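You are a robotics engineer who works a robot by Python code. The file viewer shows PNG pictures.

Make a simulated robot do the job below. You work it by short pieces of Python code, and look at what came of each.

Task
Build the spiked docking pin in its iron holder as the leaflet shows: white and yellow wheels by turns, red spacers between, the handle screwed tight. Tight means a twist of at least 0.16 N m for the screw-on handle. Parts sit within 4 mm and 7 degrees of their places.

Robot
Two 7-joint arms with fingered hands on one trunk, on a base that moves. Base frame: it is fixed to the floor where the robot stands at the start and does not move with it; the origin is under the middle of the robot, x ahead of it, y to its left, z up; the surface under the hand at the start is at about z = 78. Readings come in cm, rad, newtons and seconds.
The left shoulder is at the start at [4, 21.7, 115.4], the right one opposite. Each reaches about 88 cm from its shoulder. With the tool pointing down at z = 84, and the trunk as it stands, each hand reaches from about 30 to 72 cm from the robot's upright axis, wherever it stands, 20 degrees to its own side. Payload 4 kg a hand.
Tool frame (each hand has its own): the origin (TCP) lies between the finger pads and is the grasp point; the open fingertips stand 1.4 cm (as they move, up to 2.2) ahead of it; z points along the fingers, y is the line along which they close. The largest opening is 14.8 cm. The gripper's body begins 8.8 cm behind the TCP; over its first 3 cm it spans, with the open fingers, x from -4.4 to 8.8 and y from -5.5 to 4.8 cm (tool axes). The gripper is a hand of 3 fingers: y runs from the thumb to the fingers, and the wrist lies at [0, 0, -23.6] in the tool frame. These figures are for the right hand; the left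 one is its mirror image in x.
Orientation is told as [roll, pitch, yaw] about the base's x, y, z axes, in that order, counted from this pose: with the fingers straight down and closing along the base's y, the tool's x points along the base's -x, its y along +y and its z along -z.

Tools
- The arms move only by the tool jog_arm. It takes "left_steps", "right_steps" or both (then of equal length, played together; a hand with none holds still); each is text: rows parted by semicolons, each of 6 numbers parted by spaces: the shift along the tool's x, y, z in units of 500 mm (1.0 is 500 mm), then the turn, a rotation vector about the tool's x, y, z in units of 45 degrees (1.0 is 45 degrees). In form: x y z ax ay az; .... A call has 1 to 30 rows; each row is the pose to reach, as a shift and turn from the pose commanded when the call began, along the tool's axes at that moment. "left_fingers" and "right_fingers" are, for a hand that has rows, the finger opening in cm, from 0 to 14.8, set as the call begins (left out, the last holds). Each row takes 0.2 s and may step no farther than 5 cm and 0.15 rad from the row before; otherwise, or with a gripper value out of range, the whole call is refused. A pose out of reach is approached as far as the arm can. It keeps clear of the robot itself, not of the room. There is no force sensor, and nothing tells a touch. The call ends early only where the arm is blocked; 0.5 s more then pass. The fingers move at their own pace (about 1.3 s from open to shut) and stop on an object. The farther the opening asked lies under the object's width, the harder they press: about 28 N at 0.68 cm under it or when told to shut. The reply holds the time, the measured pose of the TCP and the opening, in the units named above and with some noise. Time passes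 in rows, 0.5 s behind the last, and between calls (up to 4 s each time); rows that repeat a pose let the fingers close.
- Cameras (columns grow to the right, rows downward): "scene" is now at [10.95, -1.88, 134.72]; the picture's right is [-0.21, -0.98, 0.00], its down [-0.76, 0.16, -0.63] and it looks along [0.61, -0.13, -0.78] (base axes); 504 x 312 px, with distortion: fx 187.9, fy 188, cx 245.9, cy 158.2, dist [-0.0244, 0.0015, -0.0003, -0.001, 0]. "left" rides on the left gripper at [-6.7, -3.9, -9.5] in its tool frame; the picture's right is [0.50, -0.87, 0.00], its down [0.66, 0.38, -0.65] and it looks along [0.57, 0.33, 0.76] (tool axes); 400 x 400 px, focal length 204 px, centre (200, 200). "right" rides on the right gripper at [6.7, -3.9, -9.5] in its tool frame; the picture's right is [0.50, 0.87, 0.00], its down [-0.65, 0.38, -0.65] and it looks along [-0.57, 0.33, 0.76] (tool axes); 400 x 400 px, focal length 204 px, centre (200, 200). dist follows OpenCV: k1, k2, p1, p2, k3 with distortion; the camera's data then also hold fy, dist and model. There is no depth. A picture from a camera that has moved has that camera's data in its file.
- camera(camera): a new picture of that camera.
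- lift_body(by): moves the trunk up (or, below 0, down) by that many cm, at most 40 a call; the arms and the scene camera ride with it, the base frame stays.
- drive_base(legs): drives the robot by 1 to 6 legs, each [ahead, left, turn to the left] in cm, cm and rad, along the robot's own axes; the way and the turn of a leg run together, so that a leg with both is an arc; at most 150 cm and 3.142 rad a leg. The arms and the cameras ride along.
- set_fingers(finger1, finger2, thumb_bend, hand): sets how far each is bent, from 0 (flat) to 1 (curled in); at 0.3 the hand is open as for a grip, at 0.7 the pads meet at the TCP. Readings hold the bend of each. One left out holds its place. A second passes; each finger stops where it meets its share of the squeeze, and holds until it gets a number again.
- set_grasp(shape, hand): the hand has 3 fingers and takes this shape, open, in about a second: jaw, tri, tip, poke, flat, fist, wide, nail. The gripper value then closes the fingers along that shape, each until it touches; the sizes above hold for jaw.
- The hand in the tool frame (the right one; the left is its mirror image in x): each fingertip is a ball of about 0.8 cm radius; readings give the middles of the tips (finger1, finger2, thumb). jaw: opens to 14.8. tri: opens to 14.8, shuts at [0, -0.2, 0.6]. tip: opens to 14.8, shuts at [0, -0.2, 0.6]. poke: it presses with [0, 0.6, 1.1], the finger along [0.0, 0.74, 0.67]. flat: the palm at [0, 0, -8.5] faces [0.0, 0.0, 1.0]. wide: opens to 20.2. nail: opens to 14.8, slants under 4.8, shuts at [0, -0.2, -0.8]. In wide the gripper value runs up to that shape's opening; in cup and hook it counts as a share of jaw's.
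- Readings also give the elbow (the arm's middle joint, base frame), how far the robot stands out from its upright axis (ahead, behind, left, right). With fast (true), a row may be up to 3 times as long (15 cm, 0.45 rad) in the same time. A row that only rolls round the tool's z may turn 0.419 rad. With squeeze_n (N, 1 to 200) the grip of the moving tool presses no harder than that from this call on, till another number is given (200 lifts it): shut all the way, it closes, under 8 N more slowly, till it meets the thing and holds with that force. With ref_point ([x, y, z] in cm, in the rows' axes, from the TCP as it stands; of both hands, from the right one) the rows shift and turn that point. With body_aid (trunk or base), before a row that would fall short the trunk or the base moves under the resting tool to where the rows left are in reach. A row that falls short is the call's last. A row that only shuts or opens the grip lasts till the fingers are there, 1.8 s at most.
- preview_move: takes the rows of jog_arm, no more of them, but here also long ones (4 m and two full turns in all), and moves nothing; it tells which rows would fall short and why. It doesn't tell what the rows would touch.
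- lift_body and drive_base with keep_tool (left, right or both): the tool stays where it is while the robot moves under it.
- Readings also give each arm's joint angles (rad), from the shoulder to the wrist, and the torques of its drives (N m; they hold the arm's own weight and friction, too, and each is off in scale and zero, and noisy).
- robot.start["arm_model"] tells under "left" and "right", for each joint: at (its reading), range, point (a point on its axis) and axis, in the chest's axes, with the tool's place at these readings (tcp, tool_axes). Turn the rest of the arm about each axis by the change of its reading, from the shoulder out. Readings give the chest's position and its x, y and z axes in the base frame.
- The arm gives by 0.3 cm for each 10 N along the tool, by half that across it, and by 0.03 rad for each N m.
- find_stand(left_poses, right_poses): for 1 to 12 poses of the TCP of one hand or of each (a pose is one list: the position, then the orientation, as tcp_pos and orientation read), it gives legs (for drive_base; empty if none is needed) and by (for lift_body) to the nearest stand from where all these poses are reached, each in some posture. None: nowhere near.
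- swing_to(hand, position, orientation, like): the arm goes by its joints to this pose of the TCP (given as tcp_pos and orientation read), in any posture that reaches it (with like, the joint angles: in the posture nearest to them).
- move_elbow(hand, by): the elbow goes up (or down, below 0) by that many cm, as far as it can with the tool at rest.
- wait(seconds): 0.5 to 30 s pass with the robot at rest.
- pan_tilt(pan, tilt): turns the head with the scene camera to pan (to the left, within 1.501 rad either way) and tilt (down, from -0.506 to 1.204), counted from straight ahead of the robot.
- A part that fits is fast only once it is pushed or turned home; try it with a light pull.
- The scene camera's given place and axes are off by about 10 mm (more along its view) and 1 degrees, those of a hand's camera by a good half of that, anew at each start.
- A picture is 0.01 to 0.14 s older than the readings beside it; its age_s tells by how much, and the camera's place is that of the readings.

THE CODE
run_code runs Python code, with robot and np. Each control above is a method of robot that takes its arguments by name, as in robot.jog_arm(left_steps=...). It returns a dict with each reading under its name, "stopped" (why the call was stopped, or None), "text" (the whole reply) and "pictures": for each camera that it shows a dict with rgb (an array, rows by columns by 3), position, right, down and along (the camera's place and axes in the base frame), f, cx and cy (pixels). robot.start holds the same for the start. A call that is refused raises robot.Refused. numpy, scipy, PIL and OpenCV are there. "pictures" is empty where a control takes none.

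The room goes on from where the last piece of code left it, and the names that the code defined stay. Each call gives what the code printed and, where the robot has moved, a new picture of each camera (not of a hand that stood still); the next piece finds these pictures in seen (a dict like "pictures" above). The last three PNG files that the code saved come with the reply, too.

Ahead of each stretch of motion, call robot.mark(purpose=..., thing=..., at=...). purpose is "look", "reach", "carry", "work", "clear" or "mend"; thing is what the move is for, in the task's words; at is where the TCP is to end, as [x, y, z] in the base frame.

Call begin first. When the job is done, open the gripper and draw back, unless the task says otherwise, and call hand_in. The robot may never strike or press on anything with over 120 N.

Request:
begin()

```text
The code runs in /workdir/runs/start0.
time_s: 0.0
left_tcp_pos: [42.75, 14.37, 112.4]
left_orientation: [0.0, 0.002, -0.001]
left_gripper_width: 14.79
left_shape: jaw
left_bend: [0.3, 0.3, 0.3]
left_fingertips: [[-7.14, 4.08, 0.61], [7.09, 4.1, 0.61], [0.04, -8.19, 0.57]]
left_joint angles: [2.019, 0.602, -1.503, 1.845, -1.904, 2.208, -1.049]
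left_joint torques: [14.06, -0.67, 6.54, -1.61, 0.11, -0.05, -0.06]
left_elbow: [32.73, 39.82, 129.55]
right_tcp_pos: [41.69, -31.35, 102.18]
right_orientation: [0.001, 0.003, 0.0]
right_gripper_width: 14.8
right_shape: jaw
right_bend: [0.3, 0.3, 0.3]
right_fingertips: [[7.08, 4.13, 0.62], [-7.08, 4.12, 0.56], [-0.02, -8.13, 0.58]]
right_joint angles: [1.688, 1.061, -1.356, 2.025, -2.224, 2.306, 1.719]
right_joint torques: [18.26, -1.6, 7.92, -2.11, 0.04, -0.16, 0.26]
right_elbow: [24.31, -52.12, 118.27]
trunk travel left (down, up): [-32.5, 18.1]
robot x, y, heading: [-0.08, -0.26, 0.001]
stands out: [52.3, 27.6, 46.1, 59.3]
chest position: [0.58, -0.11, 115.39]
chest axes: [[1.0, 0.0, -0.0042], [0.0, 1.0, 0.0008], [0.0042, -0.0008, 1.0]]
head pan, tilt: [-0.208, 0.887]
at 0 s; pictures: scene, right, left
```

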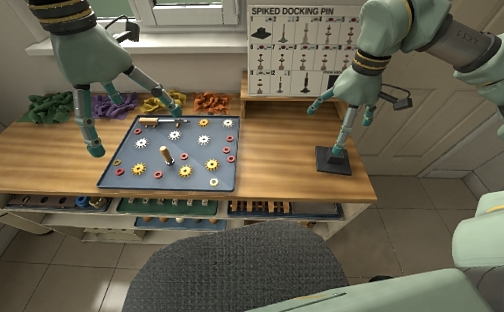

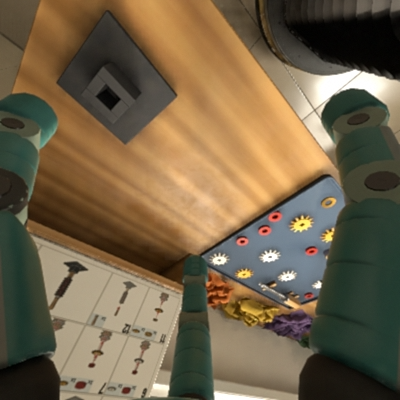

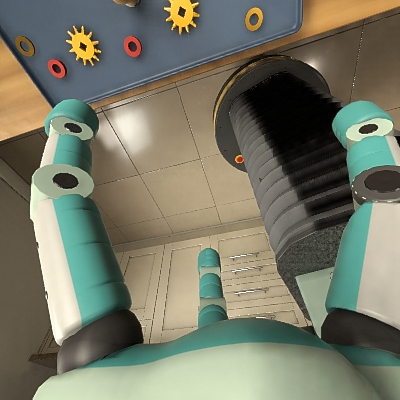

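```python
from PIL import Image
import json
print(robot.start.keys())
for k,v in robot.start['pictures'].items():
    print(k, {a:(b if a!='rgb' else b.shape) for a,b in v.items()})
def up(rgb, name, box=None, s=4):
    im=Image.fromarray(np.asarray(rgb).astype(np.uint8))
    if box: im=im.crop(box)
    im=im.resize((im.width*s,im.height*s),Image.LANCZOS); im.save(name)
p=robot.start['pictures']
up(p['scene']['rgb'],'a.png',(235,0,375,105),8)
up(p['scene']['rgb'],'b.png',(90,105,250,200),8)
up(p['right']['rgb'],'c.png',None,3)
print(robot.start['arm_model'])
```

```text
dict_keys(['stopped', 'text', 'time_s', 'left_tcp_pos', 'left_orientation', 'left_gripper_width', 'left_shape', 'left_bend', 'left_fingertips', 'left_joint angles', 'left_joint torques', 'left_elbow', 'right_tcp_pos', 'right_orientation', 'right_gripper_width', 'right_shape', 'right_bend', 'right_fingertips', 'right_joint angles', 'right_joint torques', 'right_elbow', 'trunk travel left (down, up)', 'robot x, y, heading', 'stands out', 'chest position', 'chest axes', 'head pan, tilt', 'pictures', 'arm_model'])
scene {'position': array([ 10.95,  -1.88, 134.72]), 'right': array([-2.060e-01, -9.786e-01,  1.000e-04]), 'down': array([-0.7613,  0.1602, -0.6284]), 'along': array([ 0.6149, -0.1295, -0.7779]), 'f': 187.9, 'cx': 245.9, 'cy': 158.2, 'fy': 188.0, 'dist': array([-0.0244,  0.0015, -0.0003, -0.001 ,  0.    ]), 'model': 'radial', 'age_s': 0.04, 'rgb': (312, 504, 3)}
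right {'position': array([ 35.03, -35.32, 111.71]), 'right': array([-0.5   ,  0.8661,  0.0016]), 'down': array([0.6559, 0.3775, 0.6537]), 'along': array([ 0.5655,  0.3279, -0.7567]), 'f': 204.5, 'cx': 200.0, 'cy': 200.0, 'age_s': 0.027, 'rgb': (400, 400, 3)}
left {'position': array([ 49.5 ,  10.47, 121.82]), 'right': array([-0.4997, -0.8661,  0.0025]), 'down': array([-0.6535,  0.379 ,  0.6553]), 'along': array([-0.5685,  0.3259, -0.7554]), 'f': 204.5, 'cx': 200.0, 'cy': 200.0, 'age_s': 0.033, 'rgb': (400, 400, 3)}
{'left': {'at': [2.01935, 0.60144, -1.5022, 1.84534, -1.90346, 2.20784, -1.04982], 'range': [[-1.15192, 2.96706], [-0.40143, 2.56563], [-2.56563, 2.56563], [0.03491, 2.51327], [-2.86234, 2.86234], [-2.86234, 2.86234], [-3.00197, 3.00197]], 'point': [[3.52, 14.73, 0.09], [3.52, 21.75, 0.08], [11.65, 27.95, 4.03], [32.04, 39.95, 14.17], [36.87, 32.51, 17.24], [41.76, 14.66, 21.02], [41.8, 14.65, 15.52]], 'axis': [[0.0, -1.0, 0.0008], [-0.4374, 0.0007, 0.8992], [-0.7415, -0.5661, -0.3603], [0.4713, -0.0572, -0.8801], [-0.2587, 0.945, -0.1999], [0.4275, 0.7523, 0.5013], [-0.0068, 0.0024, 1.0]], 'slides': [False, False, False, False, False, False, False], 'tcp': [41.92, 14.61, -2.55], 'tool_axes': [[-1.0, -0.0002, -0.0068], [-0.0002, 1.0, -0.0024], [0.0068, -0.0024, -1.0]]}, 'right': {'at': [1.68791, 1.06133, -1.35699, 2.02388, -2.22303, 2.30523, 1.71967], 'range': [[-1.15192, 2.96706], [-0.40143, 2.56563], [-2.56563, 2.56563], [0.03491, 2.51327], [-2.86234, 2.86234], [-2.86234, 2.86234], [-3.00197, 3.00197]], 'point': [[3.52, -14.55, 0.11], [3.52, -21.57, 0.11], [8.83, -31.13, 0.77], [23.67, -52.02, 3.24], [30.74, -46.54, 6.08], [40.68, -31.22, 10.91], [40.72, -31.23, 5.41]], 'axis': [[0.0, -1.0, 0.0008], [0.121, -0.0008, -0.9927], [0.4841, -0.873, 0.0597], [-0.3021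, -0.1028, 0.9477], [0.5263, 0.8109, 0.2557], [-0.1249, 0.8561, -0.5016], [0.0072, -0.0006, -1.0]], 'slides': [False, False, False, False, False, False, False], 'tcp': [40.85, -31.24, -12.65], 'tool_axes': [[-1.0, -0.0001, -0.0072], [-0.0001, 1.0, -0.0006], [0.0072, -0.0006, -1.0]]}}
at 0 s; pictures: a.png, b.png, c.png
```

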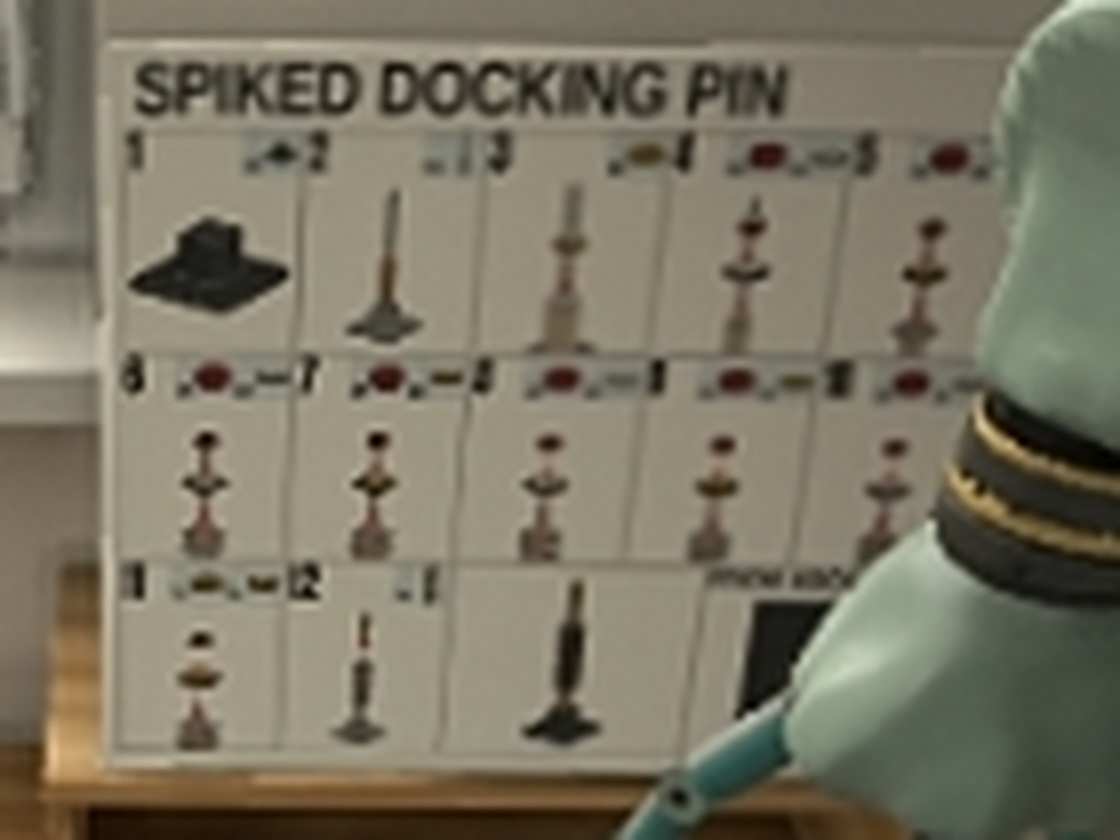

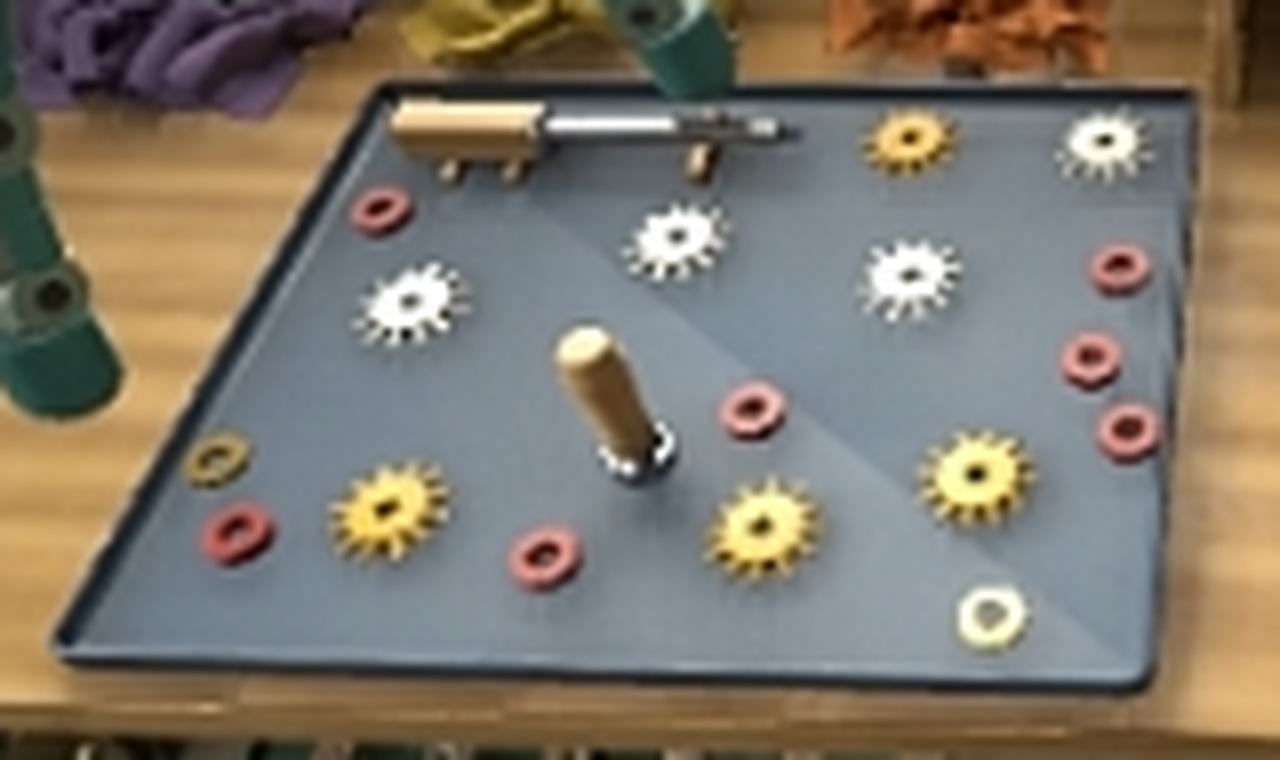

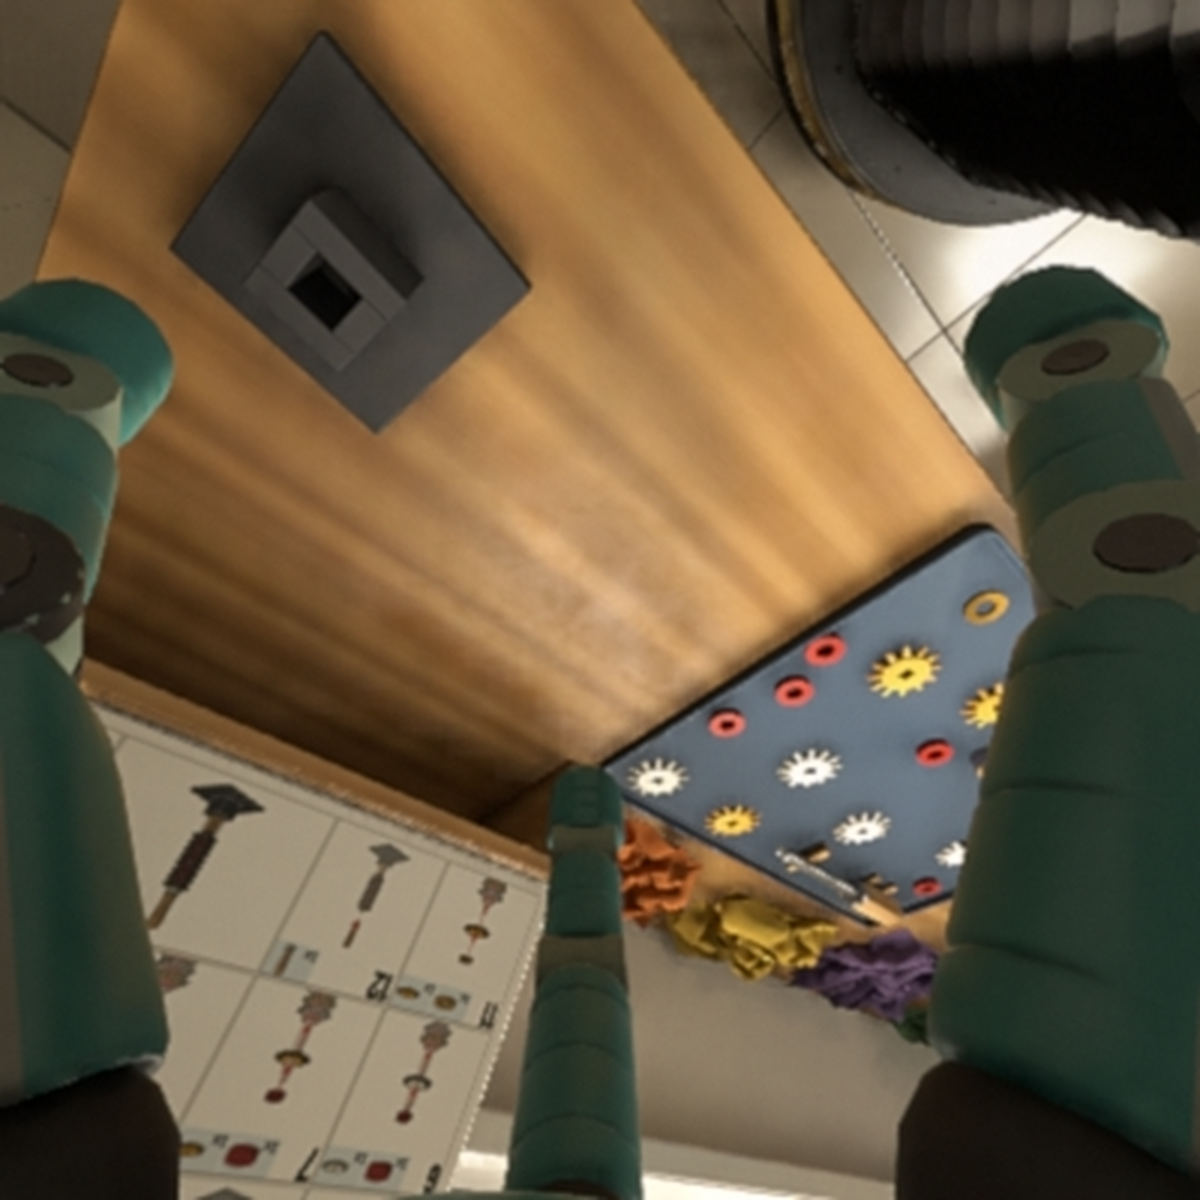

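```python
import cv2, time
from scipy.spatial.transform import Rotation as Rot
def grab(cam,n=1):
    ps=[robot.camera(camera=cam)['pictures'][cam] for i in range(n)]
    p=dict(ps[-1]); p['rgb']=np.mean([q['rgb'].astype(float) for q in ps],0)
    for k in ['position','right','down','along']:
        p[k]=np.mean([np.array(q[k]) for q in ps],0)
    return p
def Kd(p):
    K=np.array([[p['f'],0,p['cx']],[0,p.get('fy',p['f']),p['cy']],[0,0,1.]])
    return K, np.array(p.get('dist',np.zeros(5)),float)
def Rc(p): return np.array([p['right'],p['down'],p['along']],float)
def proj(p,P):
    P=np.asarray(P,float); sh=P.shape[:-1]
    c=(P.reshape(-1,3)-p['position'])@Rc(p).T
    K,d=Kd(p); x=c[:,0]/c[:,2]; y=c[:,1]/c[:,2]; r2=x*x+y*y
    k=1+d[0]*r2+d[1]*r2*r2+d[4]*r2**3
    xd=x*k+2*d[2]*x*y+d[3]*(r2+2*x*x); yd=y*k+d[2]*(r2+2*y*y)+2*d[3]*x*y
    uv=np.stack([K[0,0]*xd+K[0,2],K[1,1]*yd+K[1,2]],-1)
    uv[c[:,2]<=0]=-1e4
    return uv.reshape(sh+(2,))
def ray(p,uv):
    K,d=Kd(p); n=cv2.undistortPoints(np.array([[uv]],float),K,d)[0,0]
    v=Rc(p).T@np.array([n[0],n[1],1]); return v/np.linalg.norm(v)
def onz(p,uv,z):
    v=ray(p,uv); return p['position']+v*(z-p['position'][2])/v[2]
def tri(obs):
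    A=np.zeros((3,3));b=np.zeros(3)
    for p,uv in obs:
        v=ray(p,uv);M=np.eye(3)-np.outer(v,v);A+=M;b+=M@p['position']
    X=np.linalg.solve(A,b)
    return X,[np.round(proj(p,X)-uv,1) for p,uv in obs]
def warp(p,O,ex,ey,w,h,s):
    u,v=np.meshgrid(np.arange(int(w*s))/s,np.arange(int(h*s))/s)
    P=np.array(O,float)+u[...,None]*np.array(ex,float)+v[...,None]*np.array(ey,float)
    uv=proj(p,P).astype(np.float32)
    return np.clip(cv2.remap(np.asarray(p['rgb'],np.float32),uv[...,0],uv[...,1],cv2.INTER_CUBIC),0,255).astype(np.uint8)
def top(p,x0,x1,y0,y1,z,s,name=None,grid=5):
    im=warp(p,[x1,y1,z],[0,-1,0],[-1,0,0],y1-y0,x1-x0,s).copy()
    if grid:
        for x in np.arange(np.ceil(x0/grid)*grid,x1,grid):
            r=int((x1-x)*s); cv2.line(im,(0,r),(12,r),(0,255,0),1); cv2.putText(im,'%g'%x,(14,r+4),0,0.4,(0,255,0),1)
        for y in np.arange(np.ceil(y0/grid)*grid,y1,grid):
            c=int((y1-y)*s); cv2.line(im,(c,0),(c,12),(0,255,0),1); cv2.putText(im,'%g'%y,(c-8,24),0,0.4,(0,255,0),1)
    if name: Image.fromarray(im).save(name)
    return im
S0=grab('scene',8); R0=grab('right',8); L0=grab('left',8)
top(S0,35,85,-50,40,78.3,14,'a.png')
top(R0,35,85,-50,40,78.3,14,'b.png')
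top(L0,30,60,-10,40,78.3,24,'c.png')
```

```text
at 0 s; pictures: a.png, b.png, c.png
```

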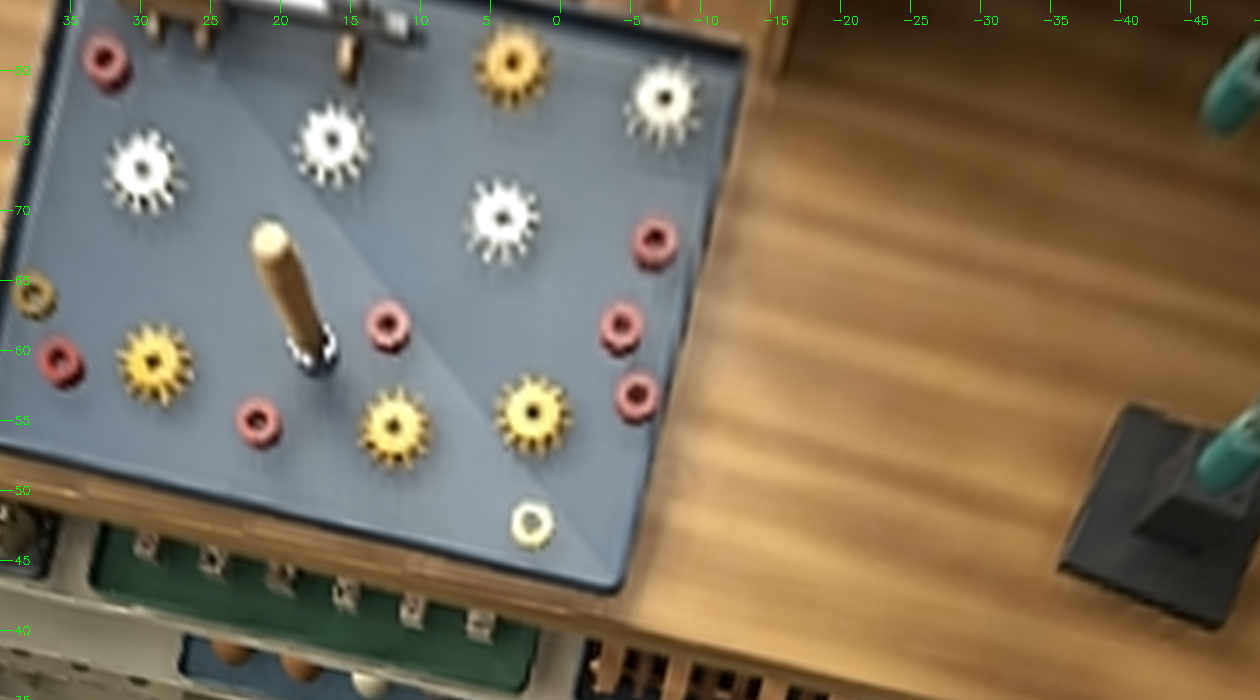

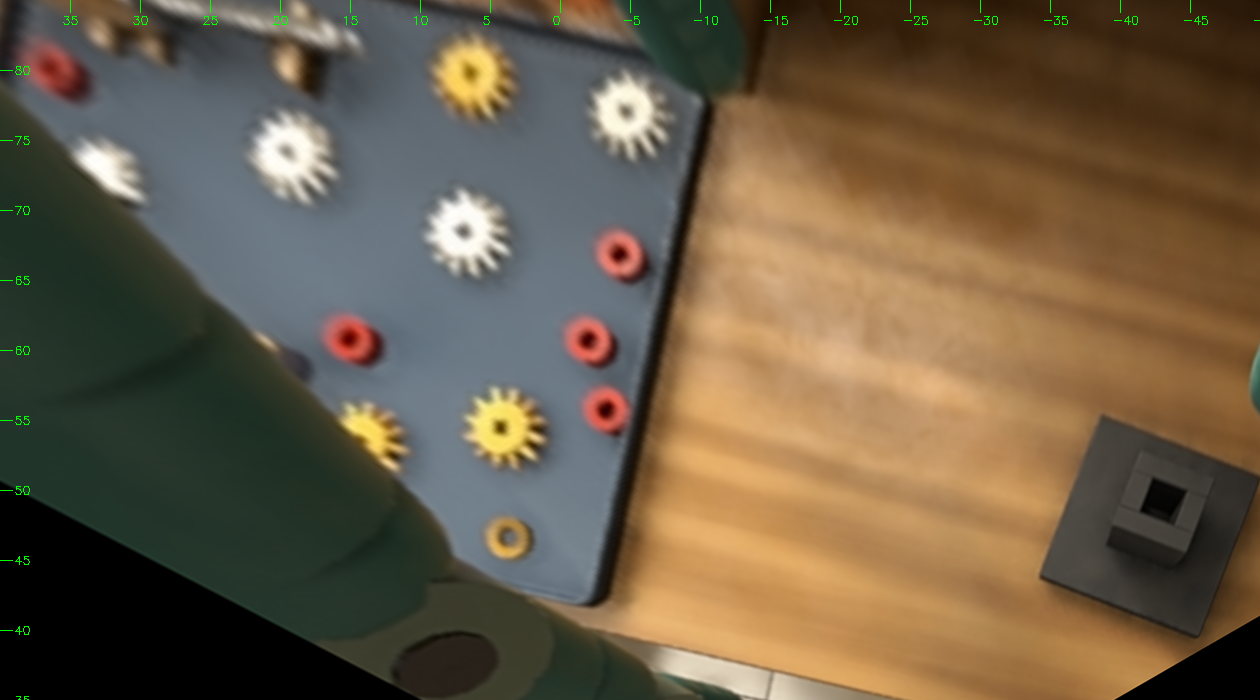

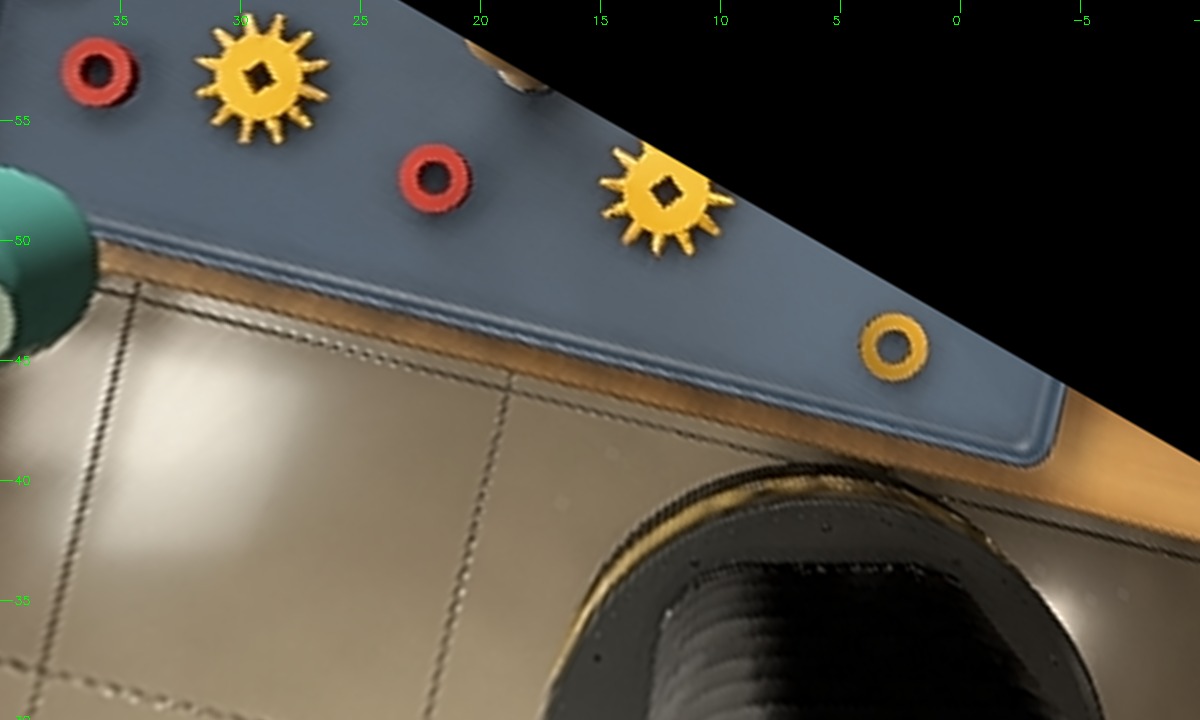

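```python
def upf(p,name,box=None,s=4,rot=0,gam=1.0):
    a=np.clip(p['rgb'],0,255)
    a=(255*(a/255.)**gam).astype(np.uint8)
    im=Image.fromarray(a)
    if box: im=im.crop(box)
    im=im.resize((int(im.width*s),int(im.height*s)),Image.BICUBIC)
    if rot: im=im.rotate(rot,expand=True,resample=Image.BICUBIC)
    im.save(name); return im
upf(R0,'a.png',(20,220,200,400),6,rot=200,gam=0.8)
upf(S0,'b.png',(130,108,200,135),16,gam=0.8)
upf(R0,'c.png',(45,0,190,155),7,gam=0.6)
for hand in ['right']:
    print(robot.find_stand(right_poses=[[47.5,-42,105,0,0,0],[47.5,-42,90,0,0,0],[79,34,79,0,0,0],[77,-6,79,0,0,0],[80,5,79,0,0,0],[83,25,82,0,0,0],[45,3,79,0,0,0],[57,36,79,0,0,0]]))
```

```text
{'stopped': None, 'text': 'legs: [[15.0, 22.5, 0.0], [0.0, 0.0, 1.047]]\nby: 10.0', 'legs': [[15.0, 22.5, 0.0], [0.0, 0.0, 1.047]], 'by': 10.0, 'pictures': {}}
at 0 s; pictures: scene, a.png, b.png, c.png
```

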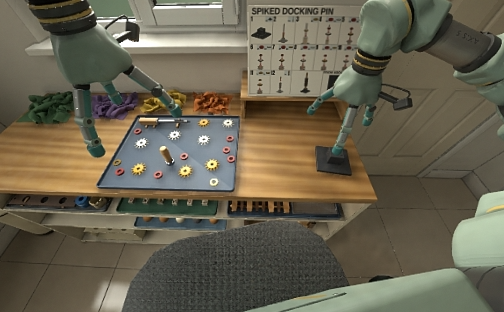

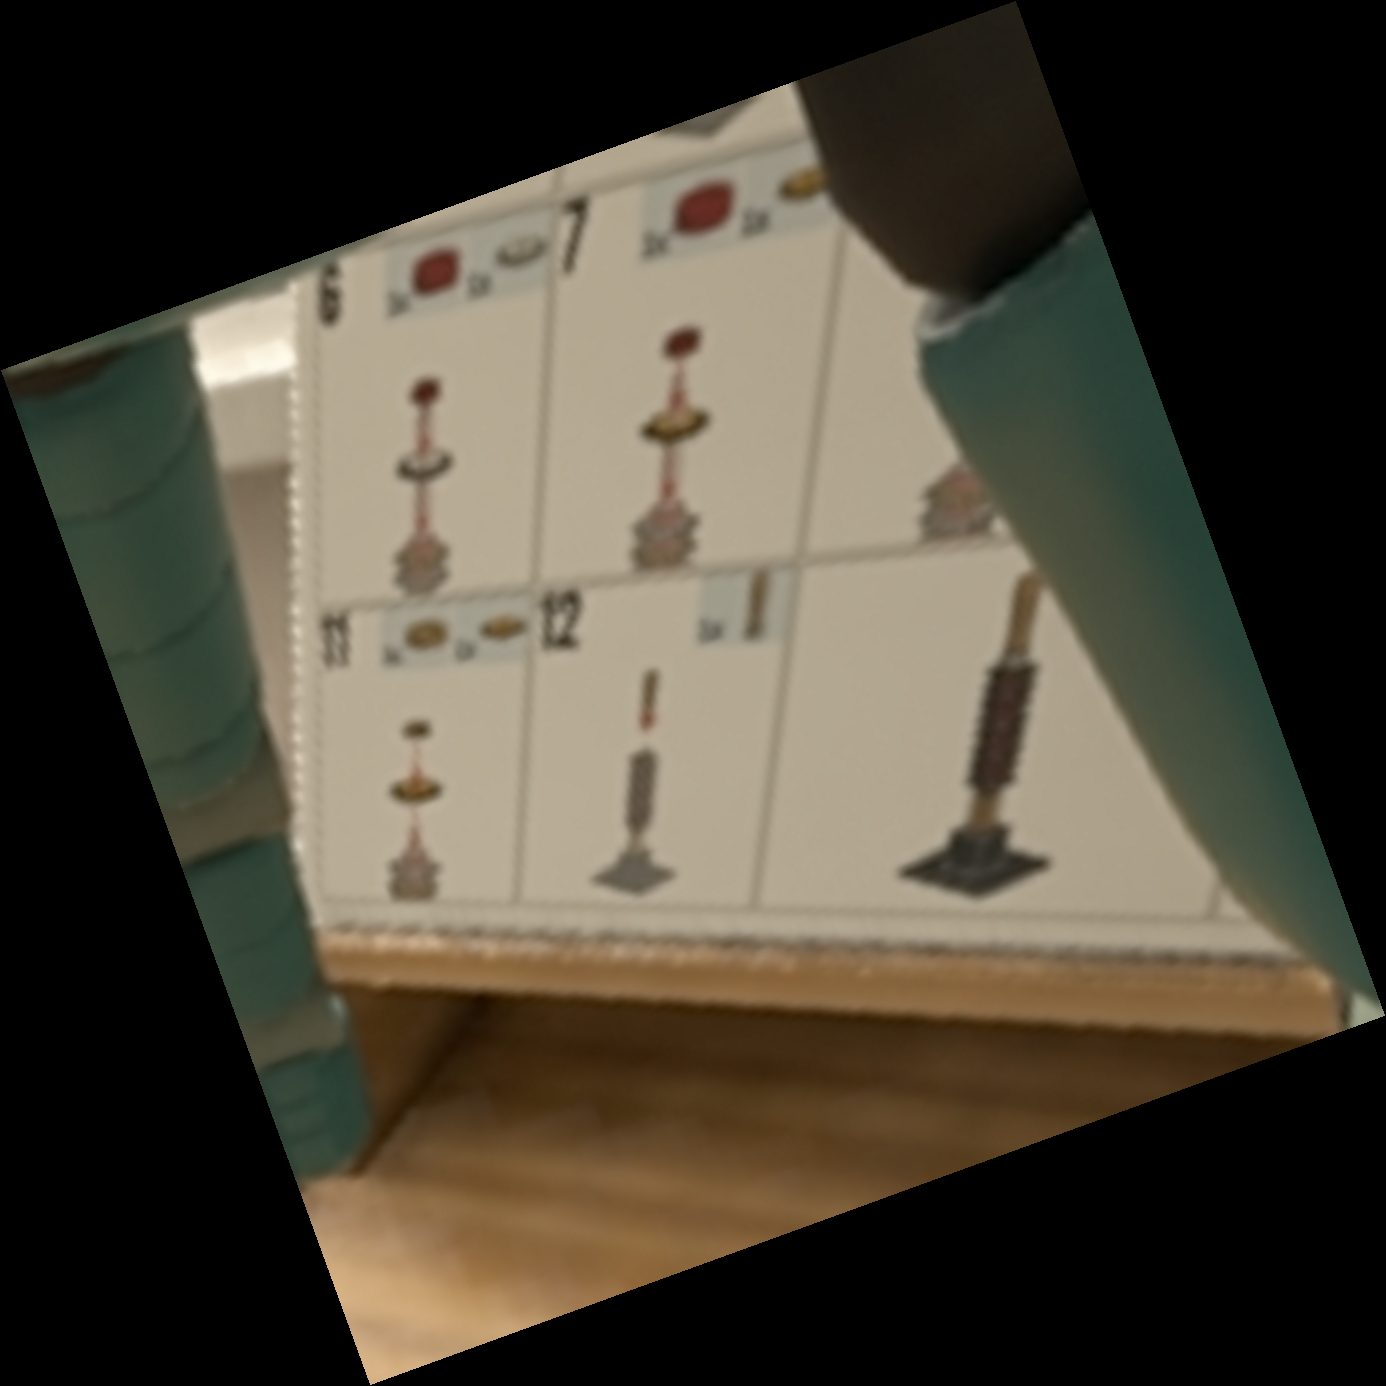

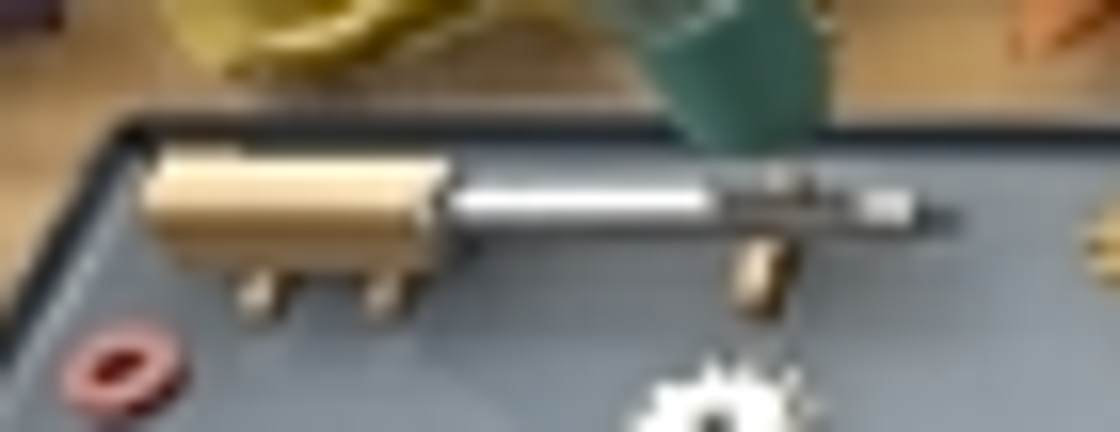

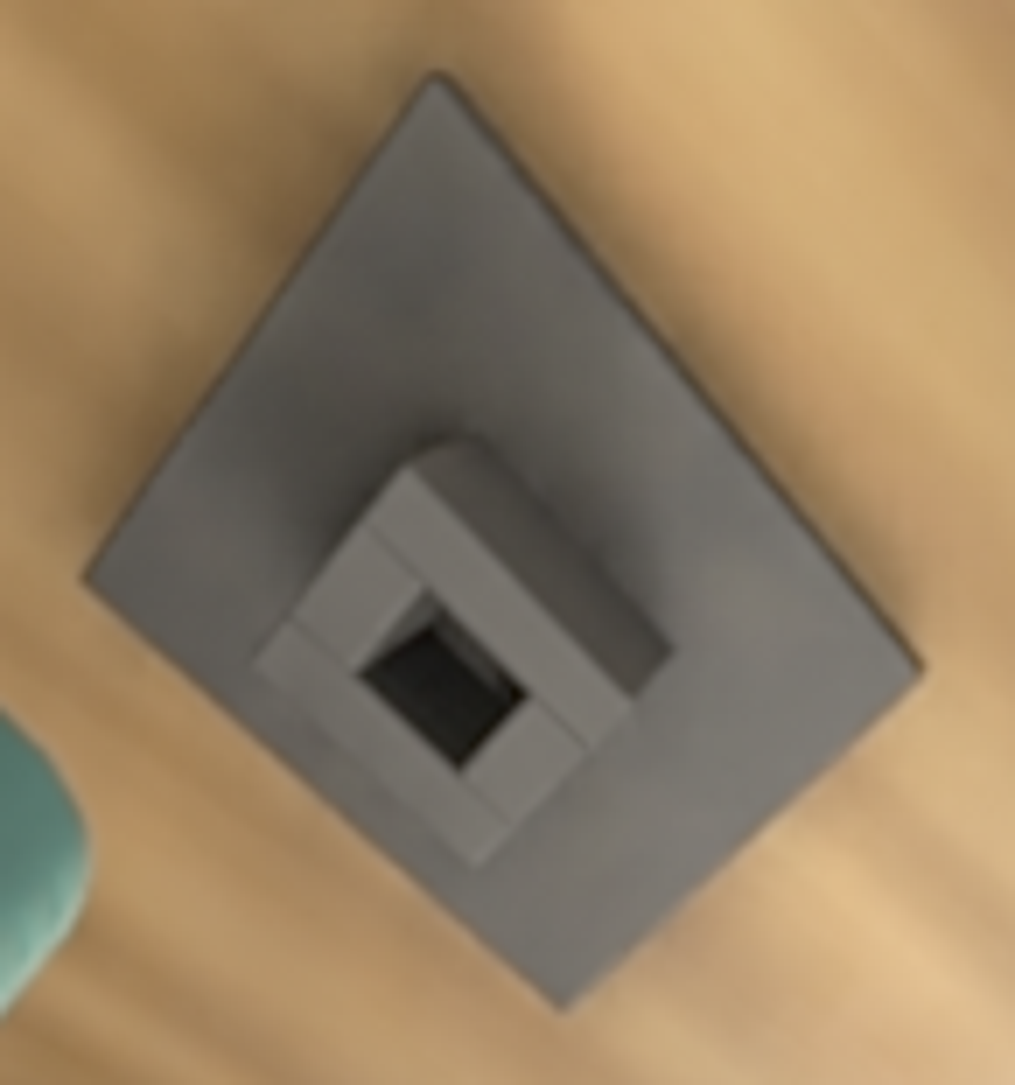

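```python
from scipy.optimize import least_squares
def t2w(c,r,x1,y1,s): return np.array([x1-r/s,y1-c/s,78.3])
sc={'R1':(104,59),'W1':(143,169),'W2':(333,140),'Y4':(512,62),'W4':(665,97),'W3':(503,218),'R7':(655,239),'R6':(621,324),'R5':(637,395),'Y3':(533,412),'B2':(532,523),'Y2':(394,427),'R4':(388,324),'R3':(258,420),'Y1':(153,361),'R2':(59,361),'B1':(33,295)}
rc={'R1':(52,69),'W2':(287,152),'Y4':(471,74),'W4':(627,111),'W3':(464,231),'R7':(619,254),'R6':(588,340),'R5':(605,410),'Y3':(501,427),'B2':(508,538),'R4':(348,338)}
lc={'R2':(97,72),'Y1':(259,76),'R3':(434,178),'Y2':(666,191),'B2':(894,347)}
obs=[]
for n,(c,r) in sc.items(): obs.append((0,n,proj(S0,t2w(c,r,85,40,14))))
for n,(c,r) in rc.items(): obs.append((1,n,proj(R0,t2w(c,r,85,40,14))))
for n,(c,r) in lc.items(): obs.append((2,n,proj(L0,t2w(c,r,60,40,24))))
# holder base corners
for n,a,b in [('H1',(1059,566),(1041,577)),('H2',(1213,626),(1196,635)),('H3',(1127,406),(1103,415))]:
    obs.append((0,n,proj(S0,t2w(*a,85,40,14)))); obs.append((1,n,proj(R0,t2w(*b,85,40,14))))
names=list(sc)+['H1','H2','H3']
def corr(p,d):
    q=dict(p); R=Rc(p); R2=Rot.from_rotvec(d[3:]).as_matrix()@R
    q['position']=np.array(p['position'])+R.T@d[:3]; q['right'],q['down'],q['along']=R2; return q
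hz={'R':0.9,'W':0.5,'Y':0.5,'B':0.25,'H':0.5}
def res(x):
    cams=[corr(c,x[6*i:6*i+6]) for i,c in enumerate([S0,R0,L0])]
    r=[]
    for i,n,uv in obs:
        j=names.index(n); P=np.array([x[19+2*j],x[20+2*j],x[18]+hz[n[0]]]); r+=list((proj(cams[i],P)-uv)/0.4)
    r+=list(x[0:3]/np.array([.7,.7,1.2]))+list(x[3:6]/0.012)
    for i in (1,2): r+=list(x[6*i:6*i+3]/0.4)+list(x[6*i+3:6*i+6]/0.007)
    r.append((x[18]-78.3)/1.0)
    return np.array(r)
x0=np.zeros(19+2*len(names)); x0[18]=78.3
for j,n in enumerate(names):
    uv=[o[2] for o in obs if o[0]==0 and o[1]==n][0]; x0[19+2*j:21+2*j]=onz(S0,uv,78.8)[:2]
sol=least_squares(res,x0); x=sol.x
print(np.round(x[:18].reshape(3,6),3),x[18],np.sqrt(np.mean(sol.fun**2)))
PP={n:x[19+2*j:21+2*j].copy() for j,n in enumerate(names)}
for n in PP: print(n,np.round(PP[n],1))
S0c,R0c,L0c=[corr(c,x[6*i:6*i+6]) for i,c in enumerate([S0,R0,L0])]
top(S0c,20,100,-70,60,78.2,10,'a.png',grid=10)
AM=robot.start['arm_model']
def fk(q,hand='right',full=False):
    m=AM[hand]; R=np.eye(3); t=np.zeros(3); pts=[];axs=[]
    for i in range(7):
        a=np.array(m['axis'][i]);a=a/np.linalg.norm(a);p=np.array(m['point'][i])
        pts.append(R@p+t);axs.append(R@a)
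        Ri=Rot.from_rotvec(a*(q[i]-m['at'][i])).as_matrix()
        t=R@(p-Ri@p)+t; R=R@Ri
    P=R@np.array(m['tcp'])+t; T=R@np.array(m['tool_axes']).T
    return (P,T,np.array(pts),np.array(axs)) if full else (P,T)
print(fk(AM['right']['at']))
```

```text
[[-0.115  0.079 -0.137  0.016  0.004  0.003]
 [ 0.165 -0.299  0.126 -0.009  0.003 -0.008]
 [-0.015 -0.02  -0.366 -0.004 -0.006  0.008]] 78.49879054761954 0.5244312229790306
R1 [77.5 32. ]
W1 [70.3 29.7]
W2 [72.2 16.6]
Y4 [77.5  4.1]
W4 [75.  -6.5]
W3 [66.9  4.7]
R7 [65. -6.]
R6 [59.2 -3.8]
R5 [54.4 -4.9]
Y3 [53.5  2.5]
B2 [46.   2.6]
Y2 [52.4 12.1]
R4 [59.4 12.4]
R3 [52.8 21.6]
Y1 [57. 29.]
R2 [57.  35.4]
B1 [61.9 37.6]
H1 [ 43.  -34.4]
H2 [ 38.9 -45.1]
H3 [ 54.1 -38.8]
(array([ 40.85, -31.24, -12.65]), array([[-1.0e+00, -1.0e-04,  7.2e-03],
       [-1.0e-04,  1.0e+00, -6.0e-04],
       [-7.2e-03, -6.0e-04, -1.0e+00]]))
at 0 s; pictures: a.png
```

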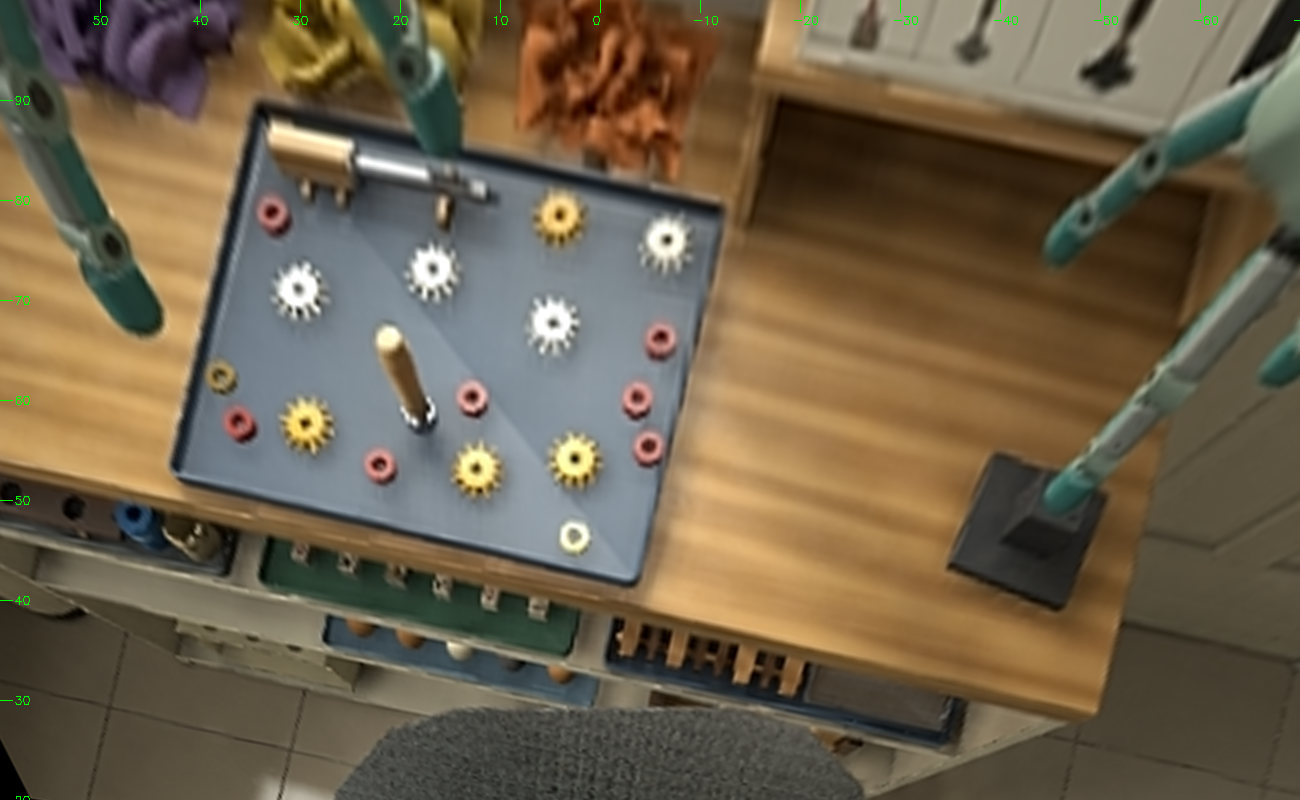

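```python
D0=np.array([[-1,0,0],[0,1,0],[0,0,-1.]])
def rpy2R(o): return Rot.from_euler('xyz',o).as_matrix()@D0
def R2rpy(R): return Rot.from_matrix(R@D0.T).as_euler('xyz')
def Rz(a): return Rot.from_rotvec([0,0,a]).as_matrix()
def down(yawdeg): return Rz(np.radians(yawdeg))@D0
RNG=np.array(AM['right']['range'])
def rod(a,t):
    K=np.array([[0,-a[2],a[1]],[a[2],0,-a[0]],[-a[1],a[0],0]]); return np.eye(3)+np.sin(t)*K+(1-np.cos(t))*K@K
_m={h:(np.array(AM[h]['axis'])/np.linalg.norm(AM[h]['axis'],axis=1)[:,None],np.array(AM[h]['point']),np.array(AM[h]['at']),np.array(AM[h]['tcp']),np.array(AM[h]['tool_axes']).T) for h in AM}
def fk(q,hand='right',full=False):
    A,Pt,at,tcp,TA=_m[hand]; R=np.eye(3); t=np.zeros(3); pts=[];axs=[]
    for i in range(7):
        pts.append(R@Pt[i]+t);axs.append(R@A[i]); Ri=rod(A[i],q[i]-at[i]); t=R@(Pt[i]-Ri@Pt[i])+t; R=R@Ri
    P=R@tcp+t; T=R@TA
    return (P,T,np.array(pts),np.array(axs)) if full else (P,T)
def ik(P,T,q0,hand='right',it=60,ns=0.15):
    q=np.array(q0,float); mid=RNG.mean(1); half=(RNG[:,1]-RNG[:,0])/2
    for k in range(it):
        p,t,pts,axs=fk(q,hand,True)
        e=np.r_[(P-p)/30,Rot.from_matrix(T@t.T).as_rotvec()]
        J=np.vstack([np.cross(axs,p-pts).T/30,axs.T])
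        Ji=J.T@np.linalg.inv(J@J.T+1e-3*np.eye(6))
        g=-((q-mid)/half)**5
        dq=Ji@e+(np.eye(7)-Ji@J)@g*(ns if k<it-6 else 0)
        m=np.abs(dq).max()
        if m>0.3: dq*=0.3/m
        q=np.clip(q+dq,RNG[:,0],RNG[:,1])
    p,t=fk(q,hand); err=np.linalg.norm(P-p)+30*np.linalg.norm(Rot.from_matrix(T@t.T).as_rotvec())
    return q,err,np.minimum(q-RNG[:,0],RNG[:,1]-q)
ta=np.radians(-12.6); U=np.array([np.cos(ta),np.sin(ta),0]); V=np.array([-np.sin(ta),np.cos(ta),0]); Z=np.array([0,0,1.])
def tochest(stand,P,T):
    x,y,h,dz=stand; R=Rz(np.radians(h)); c=np.array([x,y,115.4+dz])+R@np.array([0.65,0.15,0])
    return R.T@(P-c),R.T@T
qs=np.array(AM['right']['at'])
keys={'R1':[77.5,32,79.3],'W4':[75,-6.5,79.3],'Y4':[77.5,4,79.3],'B1':[62,37.6,79.3],'B2':[46,2.6,79.3],'ax':[82,26,81],'Hhi':[46.5,-42,112],'Hlo':[46.5,-42,95]}
for v,h,dz in [(10,20,5),(15,20,5),(10,35,5),(18,35,5),(10,50,5),(20,50,5),(15,35,0),(15,35,10)]:
    xy=8.5*U+v*V; st=(xy[0],xy[1],h,dz); out=[]
    for n,P in keys.items():
        Pc,Tc=tochest(st,np.array(P,float),down(h)); 
        sh=np.array([3.52,-21.57,0.11]); w=Pc+[0,0,23.56]; yaw=np.degrees(np.arctan2(w[1]-sh[1],w[0]-sh[0]))
        q,e,m=ik(Pc,down(yaw+15),qs)
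        out.append('%s d%.0f e%.1f m%.2f(j%d)'%(n,np.linalg.norm(w-sh),e,m.min(),m.argmin()+1))
    print(v,h,dz,np.round(xy[:2],1),' | '.join(out))
```

```text
10 20 5 [10.5  7.9] R1 d72 e8.6 m0.27(j2) | W4 d56 e0.0 m0.81(j5) | Y4 d60 e0.0 m0.81(j3) | B1 d65 e8.4 m0.00(j2) | B2 d33 e0.0 m0.22(j4) | ax d72 e8.3 m0.30(j4) | Hhi d43 e0.0 m0.34(j2) | Hlo d40 e0.0 m0.48(j2)
15 20 5 [11.6 12.8] R1 d69 e4.9 m0.31(j2) | W4 d55 e0.0 m0.79(j5) | Y4 d58 e0.0 m0.83(j3) | B1 d61 e0.0 m0.29(j2) | B2 d30 e0.0 m0.13(j4) | ax d69 e5.0 m0.30(j4) | Hhi d46 e0.0 m0.31(j2) | Hlo d43 e0.0 m0.45(j2)
10 35 5 [10.5  7.9] R1 d67 e2.8 m0.30(j4) | W4 d52 e0.0 m0.75(j5) | Y4 d55 e0.0 m0.80(j5) | B1 d60 e0.0 m0.52(j2) | B2 d28 e0.0 m0.05(j4) | ax d67 e2.7 m0.30(j4) | Hhi d43 e0.0 m0.04(j2) | Hlo d40 e0.0 m0.12(j2)
18 35 5 [12.2 15.7] R1 d61 e0.0 m0.80(j2) | W4 d51 e0.0 m0.79(j5) | Y4 d53 e0.0 m0.76(j5) | B1 d53 e0.0 m0.74(j3) | B2 d25 e3.6 m0.00(j4) | ax d62 e0.0 m0.74(j4) | Hhi d49 e0.0 m0.01(j2) | Hlo d46 e0.0 m0.11(j2)
10 50 5 [10.5  7.9] R1 d62 e0.0 m0.76(j4) | W4 d49 e0.0 m0.88(j4) | Y4 d52 e0.0 m0.79(j5) | B1 d55 e0.0 m0.77(j5) | B2 d25 e5.4 m0.00(j4) | ax d62 e0.0 m0.74(j4) | Hhi d45 e17.3 m0.00(j2) | Hlo d43 e1.5 m0.00(j2)
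20 50 5 [12.7 17.7] R1 d55 e0.0 m0.79(j5) | W4 d49 e0.0 m0.84(j2) | Y4 d49 e0.0 m0.90(j4) | B1 d46 e0.0 m0.59(j5) | B2 d23 e14.9 m0.00(j4) | ax d56 e0.0 m0.82(j5) | Hhi d53 e20.4 m0.00(j2) | Hlo d51 e2.5 m0.00(j2)
15 35 0 [11.6 12.8] R1 d62 e0.0 m0.71(j4) | W4 d50 e0.0 m0.74(j5) | Y4 d52 e0.0 m0.76(j5) | B1 d54 e0.0 m0.72(j2) | B2 d23 e8.8 m0.00(j4) | ax d63 e0.0 m0.66(j4) | Hhi d48 e0.0 m0.00(j2) | Hlo d44 e0.0 m0.06(j2)
15 35 10 [11.6 12.8] R1 d65 e0.4 m0.10(j4) | W4 d53 e0.0 m0.80(j5) | Y4 d55 e0.0 m0.79(j5) | B1 d58 e0.0 m0.65(j2) | B2 d30 e3.2 m0.00(j5) | ax d65 e0.7 m0.26(j4) | Hhi d45 e0.0 m0.03(j2) | Hlo d45 e0.0 m0.18(j2)
at 0 s; pictures: none, as the robot has not moved
```

```python
top(S0c,0,100,-70,70,0,8,'a.png',grid=10)
sh=np.array([3.52,-21.57,0.11])
def best(st,P,rel=(15,),seeds=(qs,)):
    Pc,_=tochest(st,np.array(P,float),D0); w=Pc+[0,0,23.56]; yaw=np.degrees(np.arctan2(w[1]-sh[1],w[0]-sh[0]))
    b=None
    for r in rel:
        for s in seeds:
            q,e,m=ik(Pc,down(yaw+r),s,it=35)
            sc_=m[:6].min()-e
            if b is None or sc_>b[0]: b=(sc_,q,e,m,np.linalg.norm(w-sh))
    return b
keys={'R1':[77.5,32,79.3],'ax':[81.5,26,81],'B2':[46,2.6,79.3],'R5':[54.4,-4.9,79.3],'Hhi':[46.5,-42,108],'Hlo':[46.5,-42,95]}
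t0=time.time()
for v,h in [(18,25),(22,20),(22,25),(26,15),(26,20),(30,10),(30,15),(18,30)]:
  for dz in (0,6):
    xy=9*U+v*V; st=(xy[0],xy[1],h,dz); out=[]
    for n,P in keys.items():
        s_,q,e,m,d=best(st,P)
        out.append('%s d%.1f m%.2f(j%d)'%(n,d,s_,m[:6].argmin()+1))
    print(v,h,dz,np.round(xy[:2],1),' | '.join(out))
print(time.time()-t0)
```

```text
18 25 0 [12.7 15.6] R1 d63.4 m0.51(j2) | ax d63.5 m0.52(j4) | B2 d24.5 m-5.51(j4) | R5 d31.6 m0.17(j4) | Hhi d47.9 m0.23(j2) | Hlo d45.2 m0.28(j2)
18 25 6 [12.7 15.6] R1 d64.9 m-0.14(j4) | ax d64.8 m-0.13(j4) | B2 d28.1 m0.02(j5) | R5 d34.5 m0.28(j4) | Hhi d46.2 m0.25(j2) | Hlo d45.2 m0.31(j2)
22 20 0 [13.6 19.5] R1 d62.5 m0.52(j2) | ax d63.0 m0.61(j4) | B2 d24.7 m-4.99(j4) | R5 d32.7 m0.21(j4) | Hhi d50.6 m0.33(j2) | Hlo d48.1 m0.39(j2)
22 20 6 [13.6 19.5] R1 d64.0 m0.42(j2) | ax d64.3 m0.35(j4) | B2 d28.3 m0.04(j5) | R5 d35.4 m0.31(j4) | Hhi d49.0 m0.36(j2) | Hlo d48.1 m0.43(j2)
22 25 0 [13.6 19.5] R1 d60.7 m0.69(j2) | ax d61.1 m0.79(j2) | B2 d23.3 m-8.46(j4) | R5 d31.4 m0.17(j4) | Hhi d50.8 m0.23(j2) | Hlo d48.3 m0.28(j2)
22 25 6 [13.6 19.5] R1 d62.2 m0.63(j2) | ax d62.5 m0.67(j4) | B2 d27.1 m0.00(j5) | R5 d34.3 m0.27(j4) | Hhi d49.3 m0.25(j2) | Hlo d48.3 m0.31(j2)
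26 15 0 [14.5 23.4] R1 d61.8 m0.52(j2) | ax d62.6 m0.59(j2) | B2 d25.4 m-3.49(j4) | R5 d34.0 m0.26(j4) | Hhi d53.5 m0.44(j2) | Hlo d51.1 m0.52(j2)
26 15 6 [14.5 23.4] R1 d63.3 m0.44(j2) | ax d63.9 m0.45(j4) | B2 d28.8 m0.07(j4) | R5 d36.7 m0.36(j4) | Hhi d52.0 m0.49(j2) | Hlo d51.1 m0.56(j2)
26 20 0 [14.5 23.4] R1 d59.9 m0.68(j2) | ax d60.7 m0.77(j2) | B2 d24.0 m-6.85(j4) | R5 d32.8 m0.22(j4) | Hhi d53.6 m0.34(j2) | Hlo d51.2 m0.41(j2)
26 20 6 [14.5 23.4] R1 d61.4 m0.62(j2) | ax d62.1 m0.71(j2) | B2 d27.6 m0.03(j4) | R5 d35.6 m0.32(j4) | Hhi d52.1 m0.38(j2) | Hlo d51.2 m0.44(j2)
30 10 0 [15.3 27.3] R1 d61.2 m0.51(j2) | ax d62.3 m0.57(j2) | B2 d26.5 m-0.98(j4) | R5 d35.7 m0.33(j4) | Hhi d56.6 m0.55(j2) | Hlo d54.3 m0.67(j2)
30 10 6 [15.3 27.3] R1 d62.7 m0.45(j2) | ax d63.7 m0.49(j2) | B2 d29.8 m0.11(j4) | R5 d38.3 m0.42(j4) | Hhi d55.2 m0.63(j2) | Hlo d54.3 m0.70(j2)
30 15 0 [15.3 27.3] R1 d59.3 m0.66(j2) | ax d60.5 m0.74(j2) | B2 d25.1 m-4.20(j4) | R5 d34.5 m0.28(j4) | Hhi d56.5 m0.46(j2) | Hlo d54.3 m0.55(j2)
30 15 6 [15.3 27.3] R1 d60.9 m0.61(j2) | ax d61.9 m0.69(j2) | B2 d28.6 m0.06(j4) | R5 d37.1 m0.38(j4) | Hhi d55.1 m0.51(j2) | Hlo d54.3 m0.58(j2)
18 30 0 [12.7 15.6] R1 d61.5 m0.69(j2) | ax d61.7 m0.76(j4) | B2 d23.1 m-9.05(j4) | R5 d30.4 m0.13(j4) | Hhi d48.3 m0.12(j2) | Hlo d45.6 m0.16(j2)
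18 30 6 [12.7 15.6] R1 d63.0 m0.60(j4) | ax d63.1 m0.60(j4) | B2 d26.8 m-0.87(j4) | R5 d33.4 m0.24(j4) | Hhi d46.6 m0.14(j2) | Hlo d45.6 m0.19(j2)
2.183138608932495
at 0 s; pictures: a.png
```

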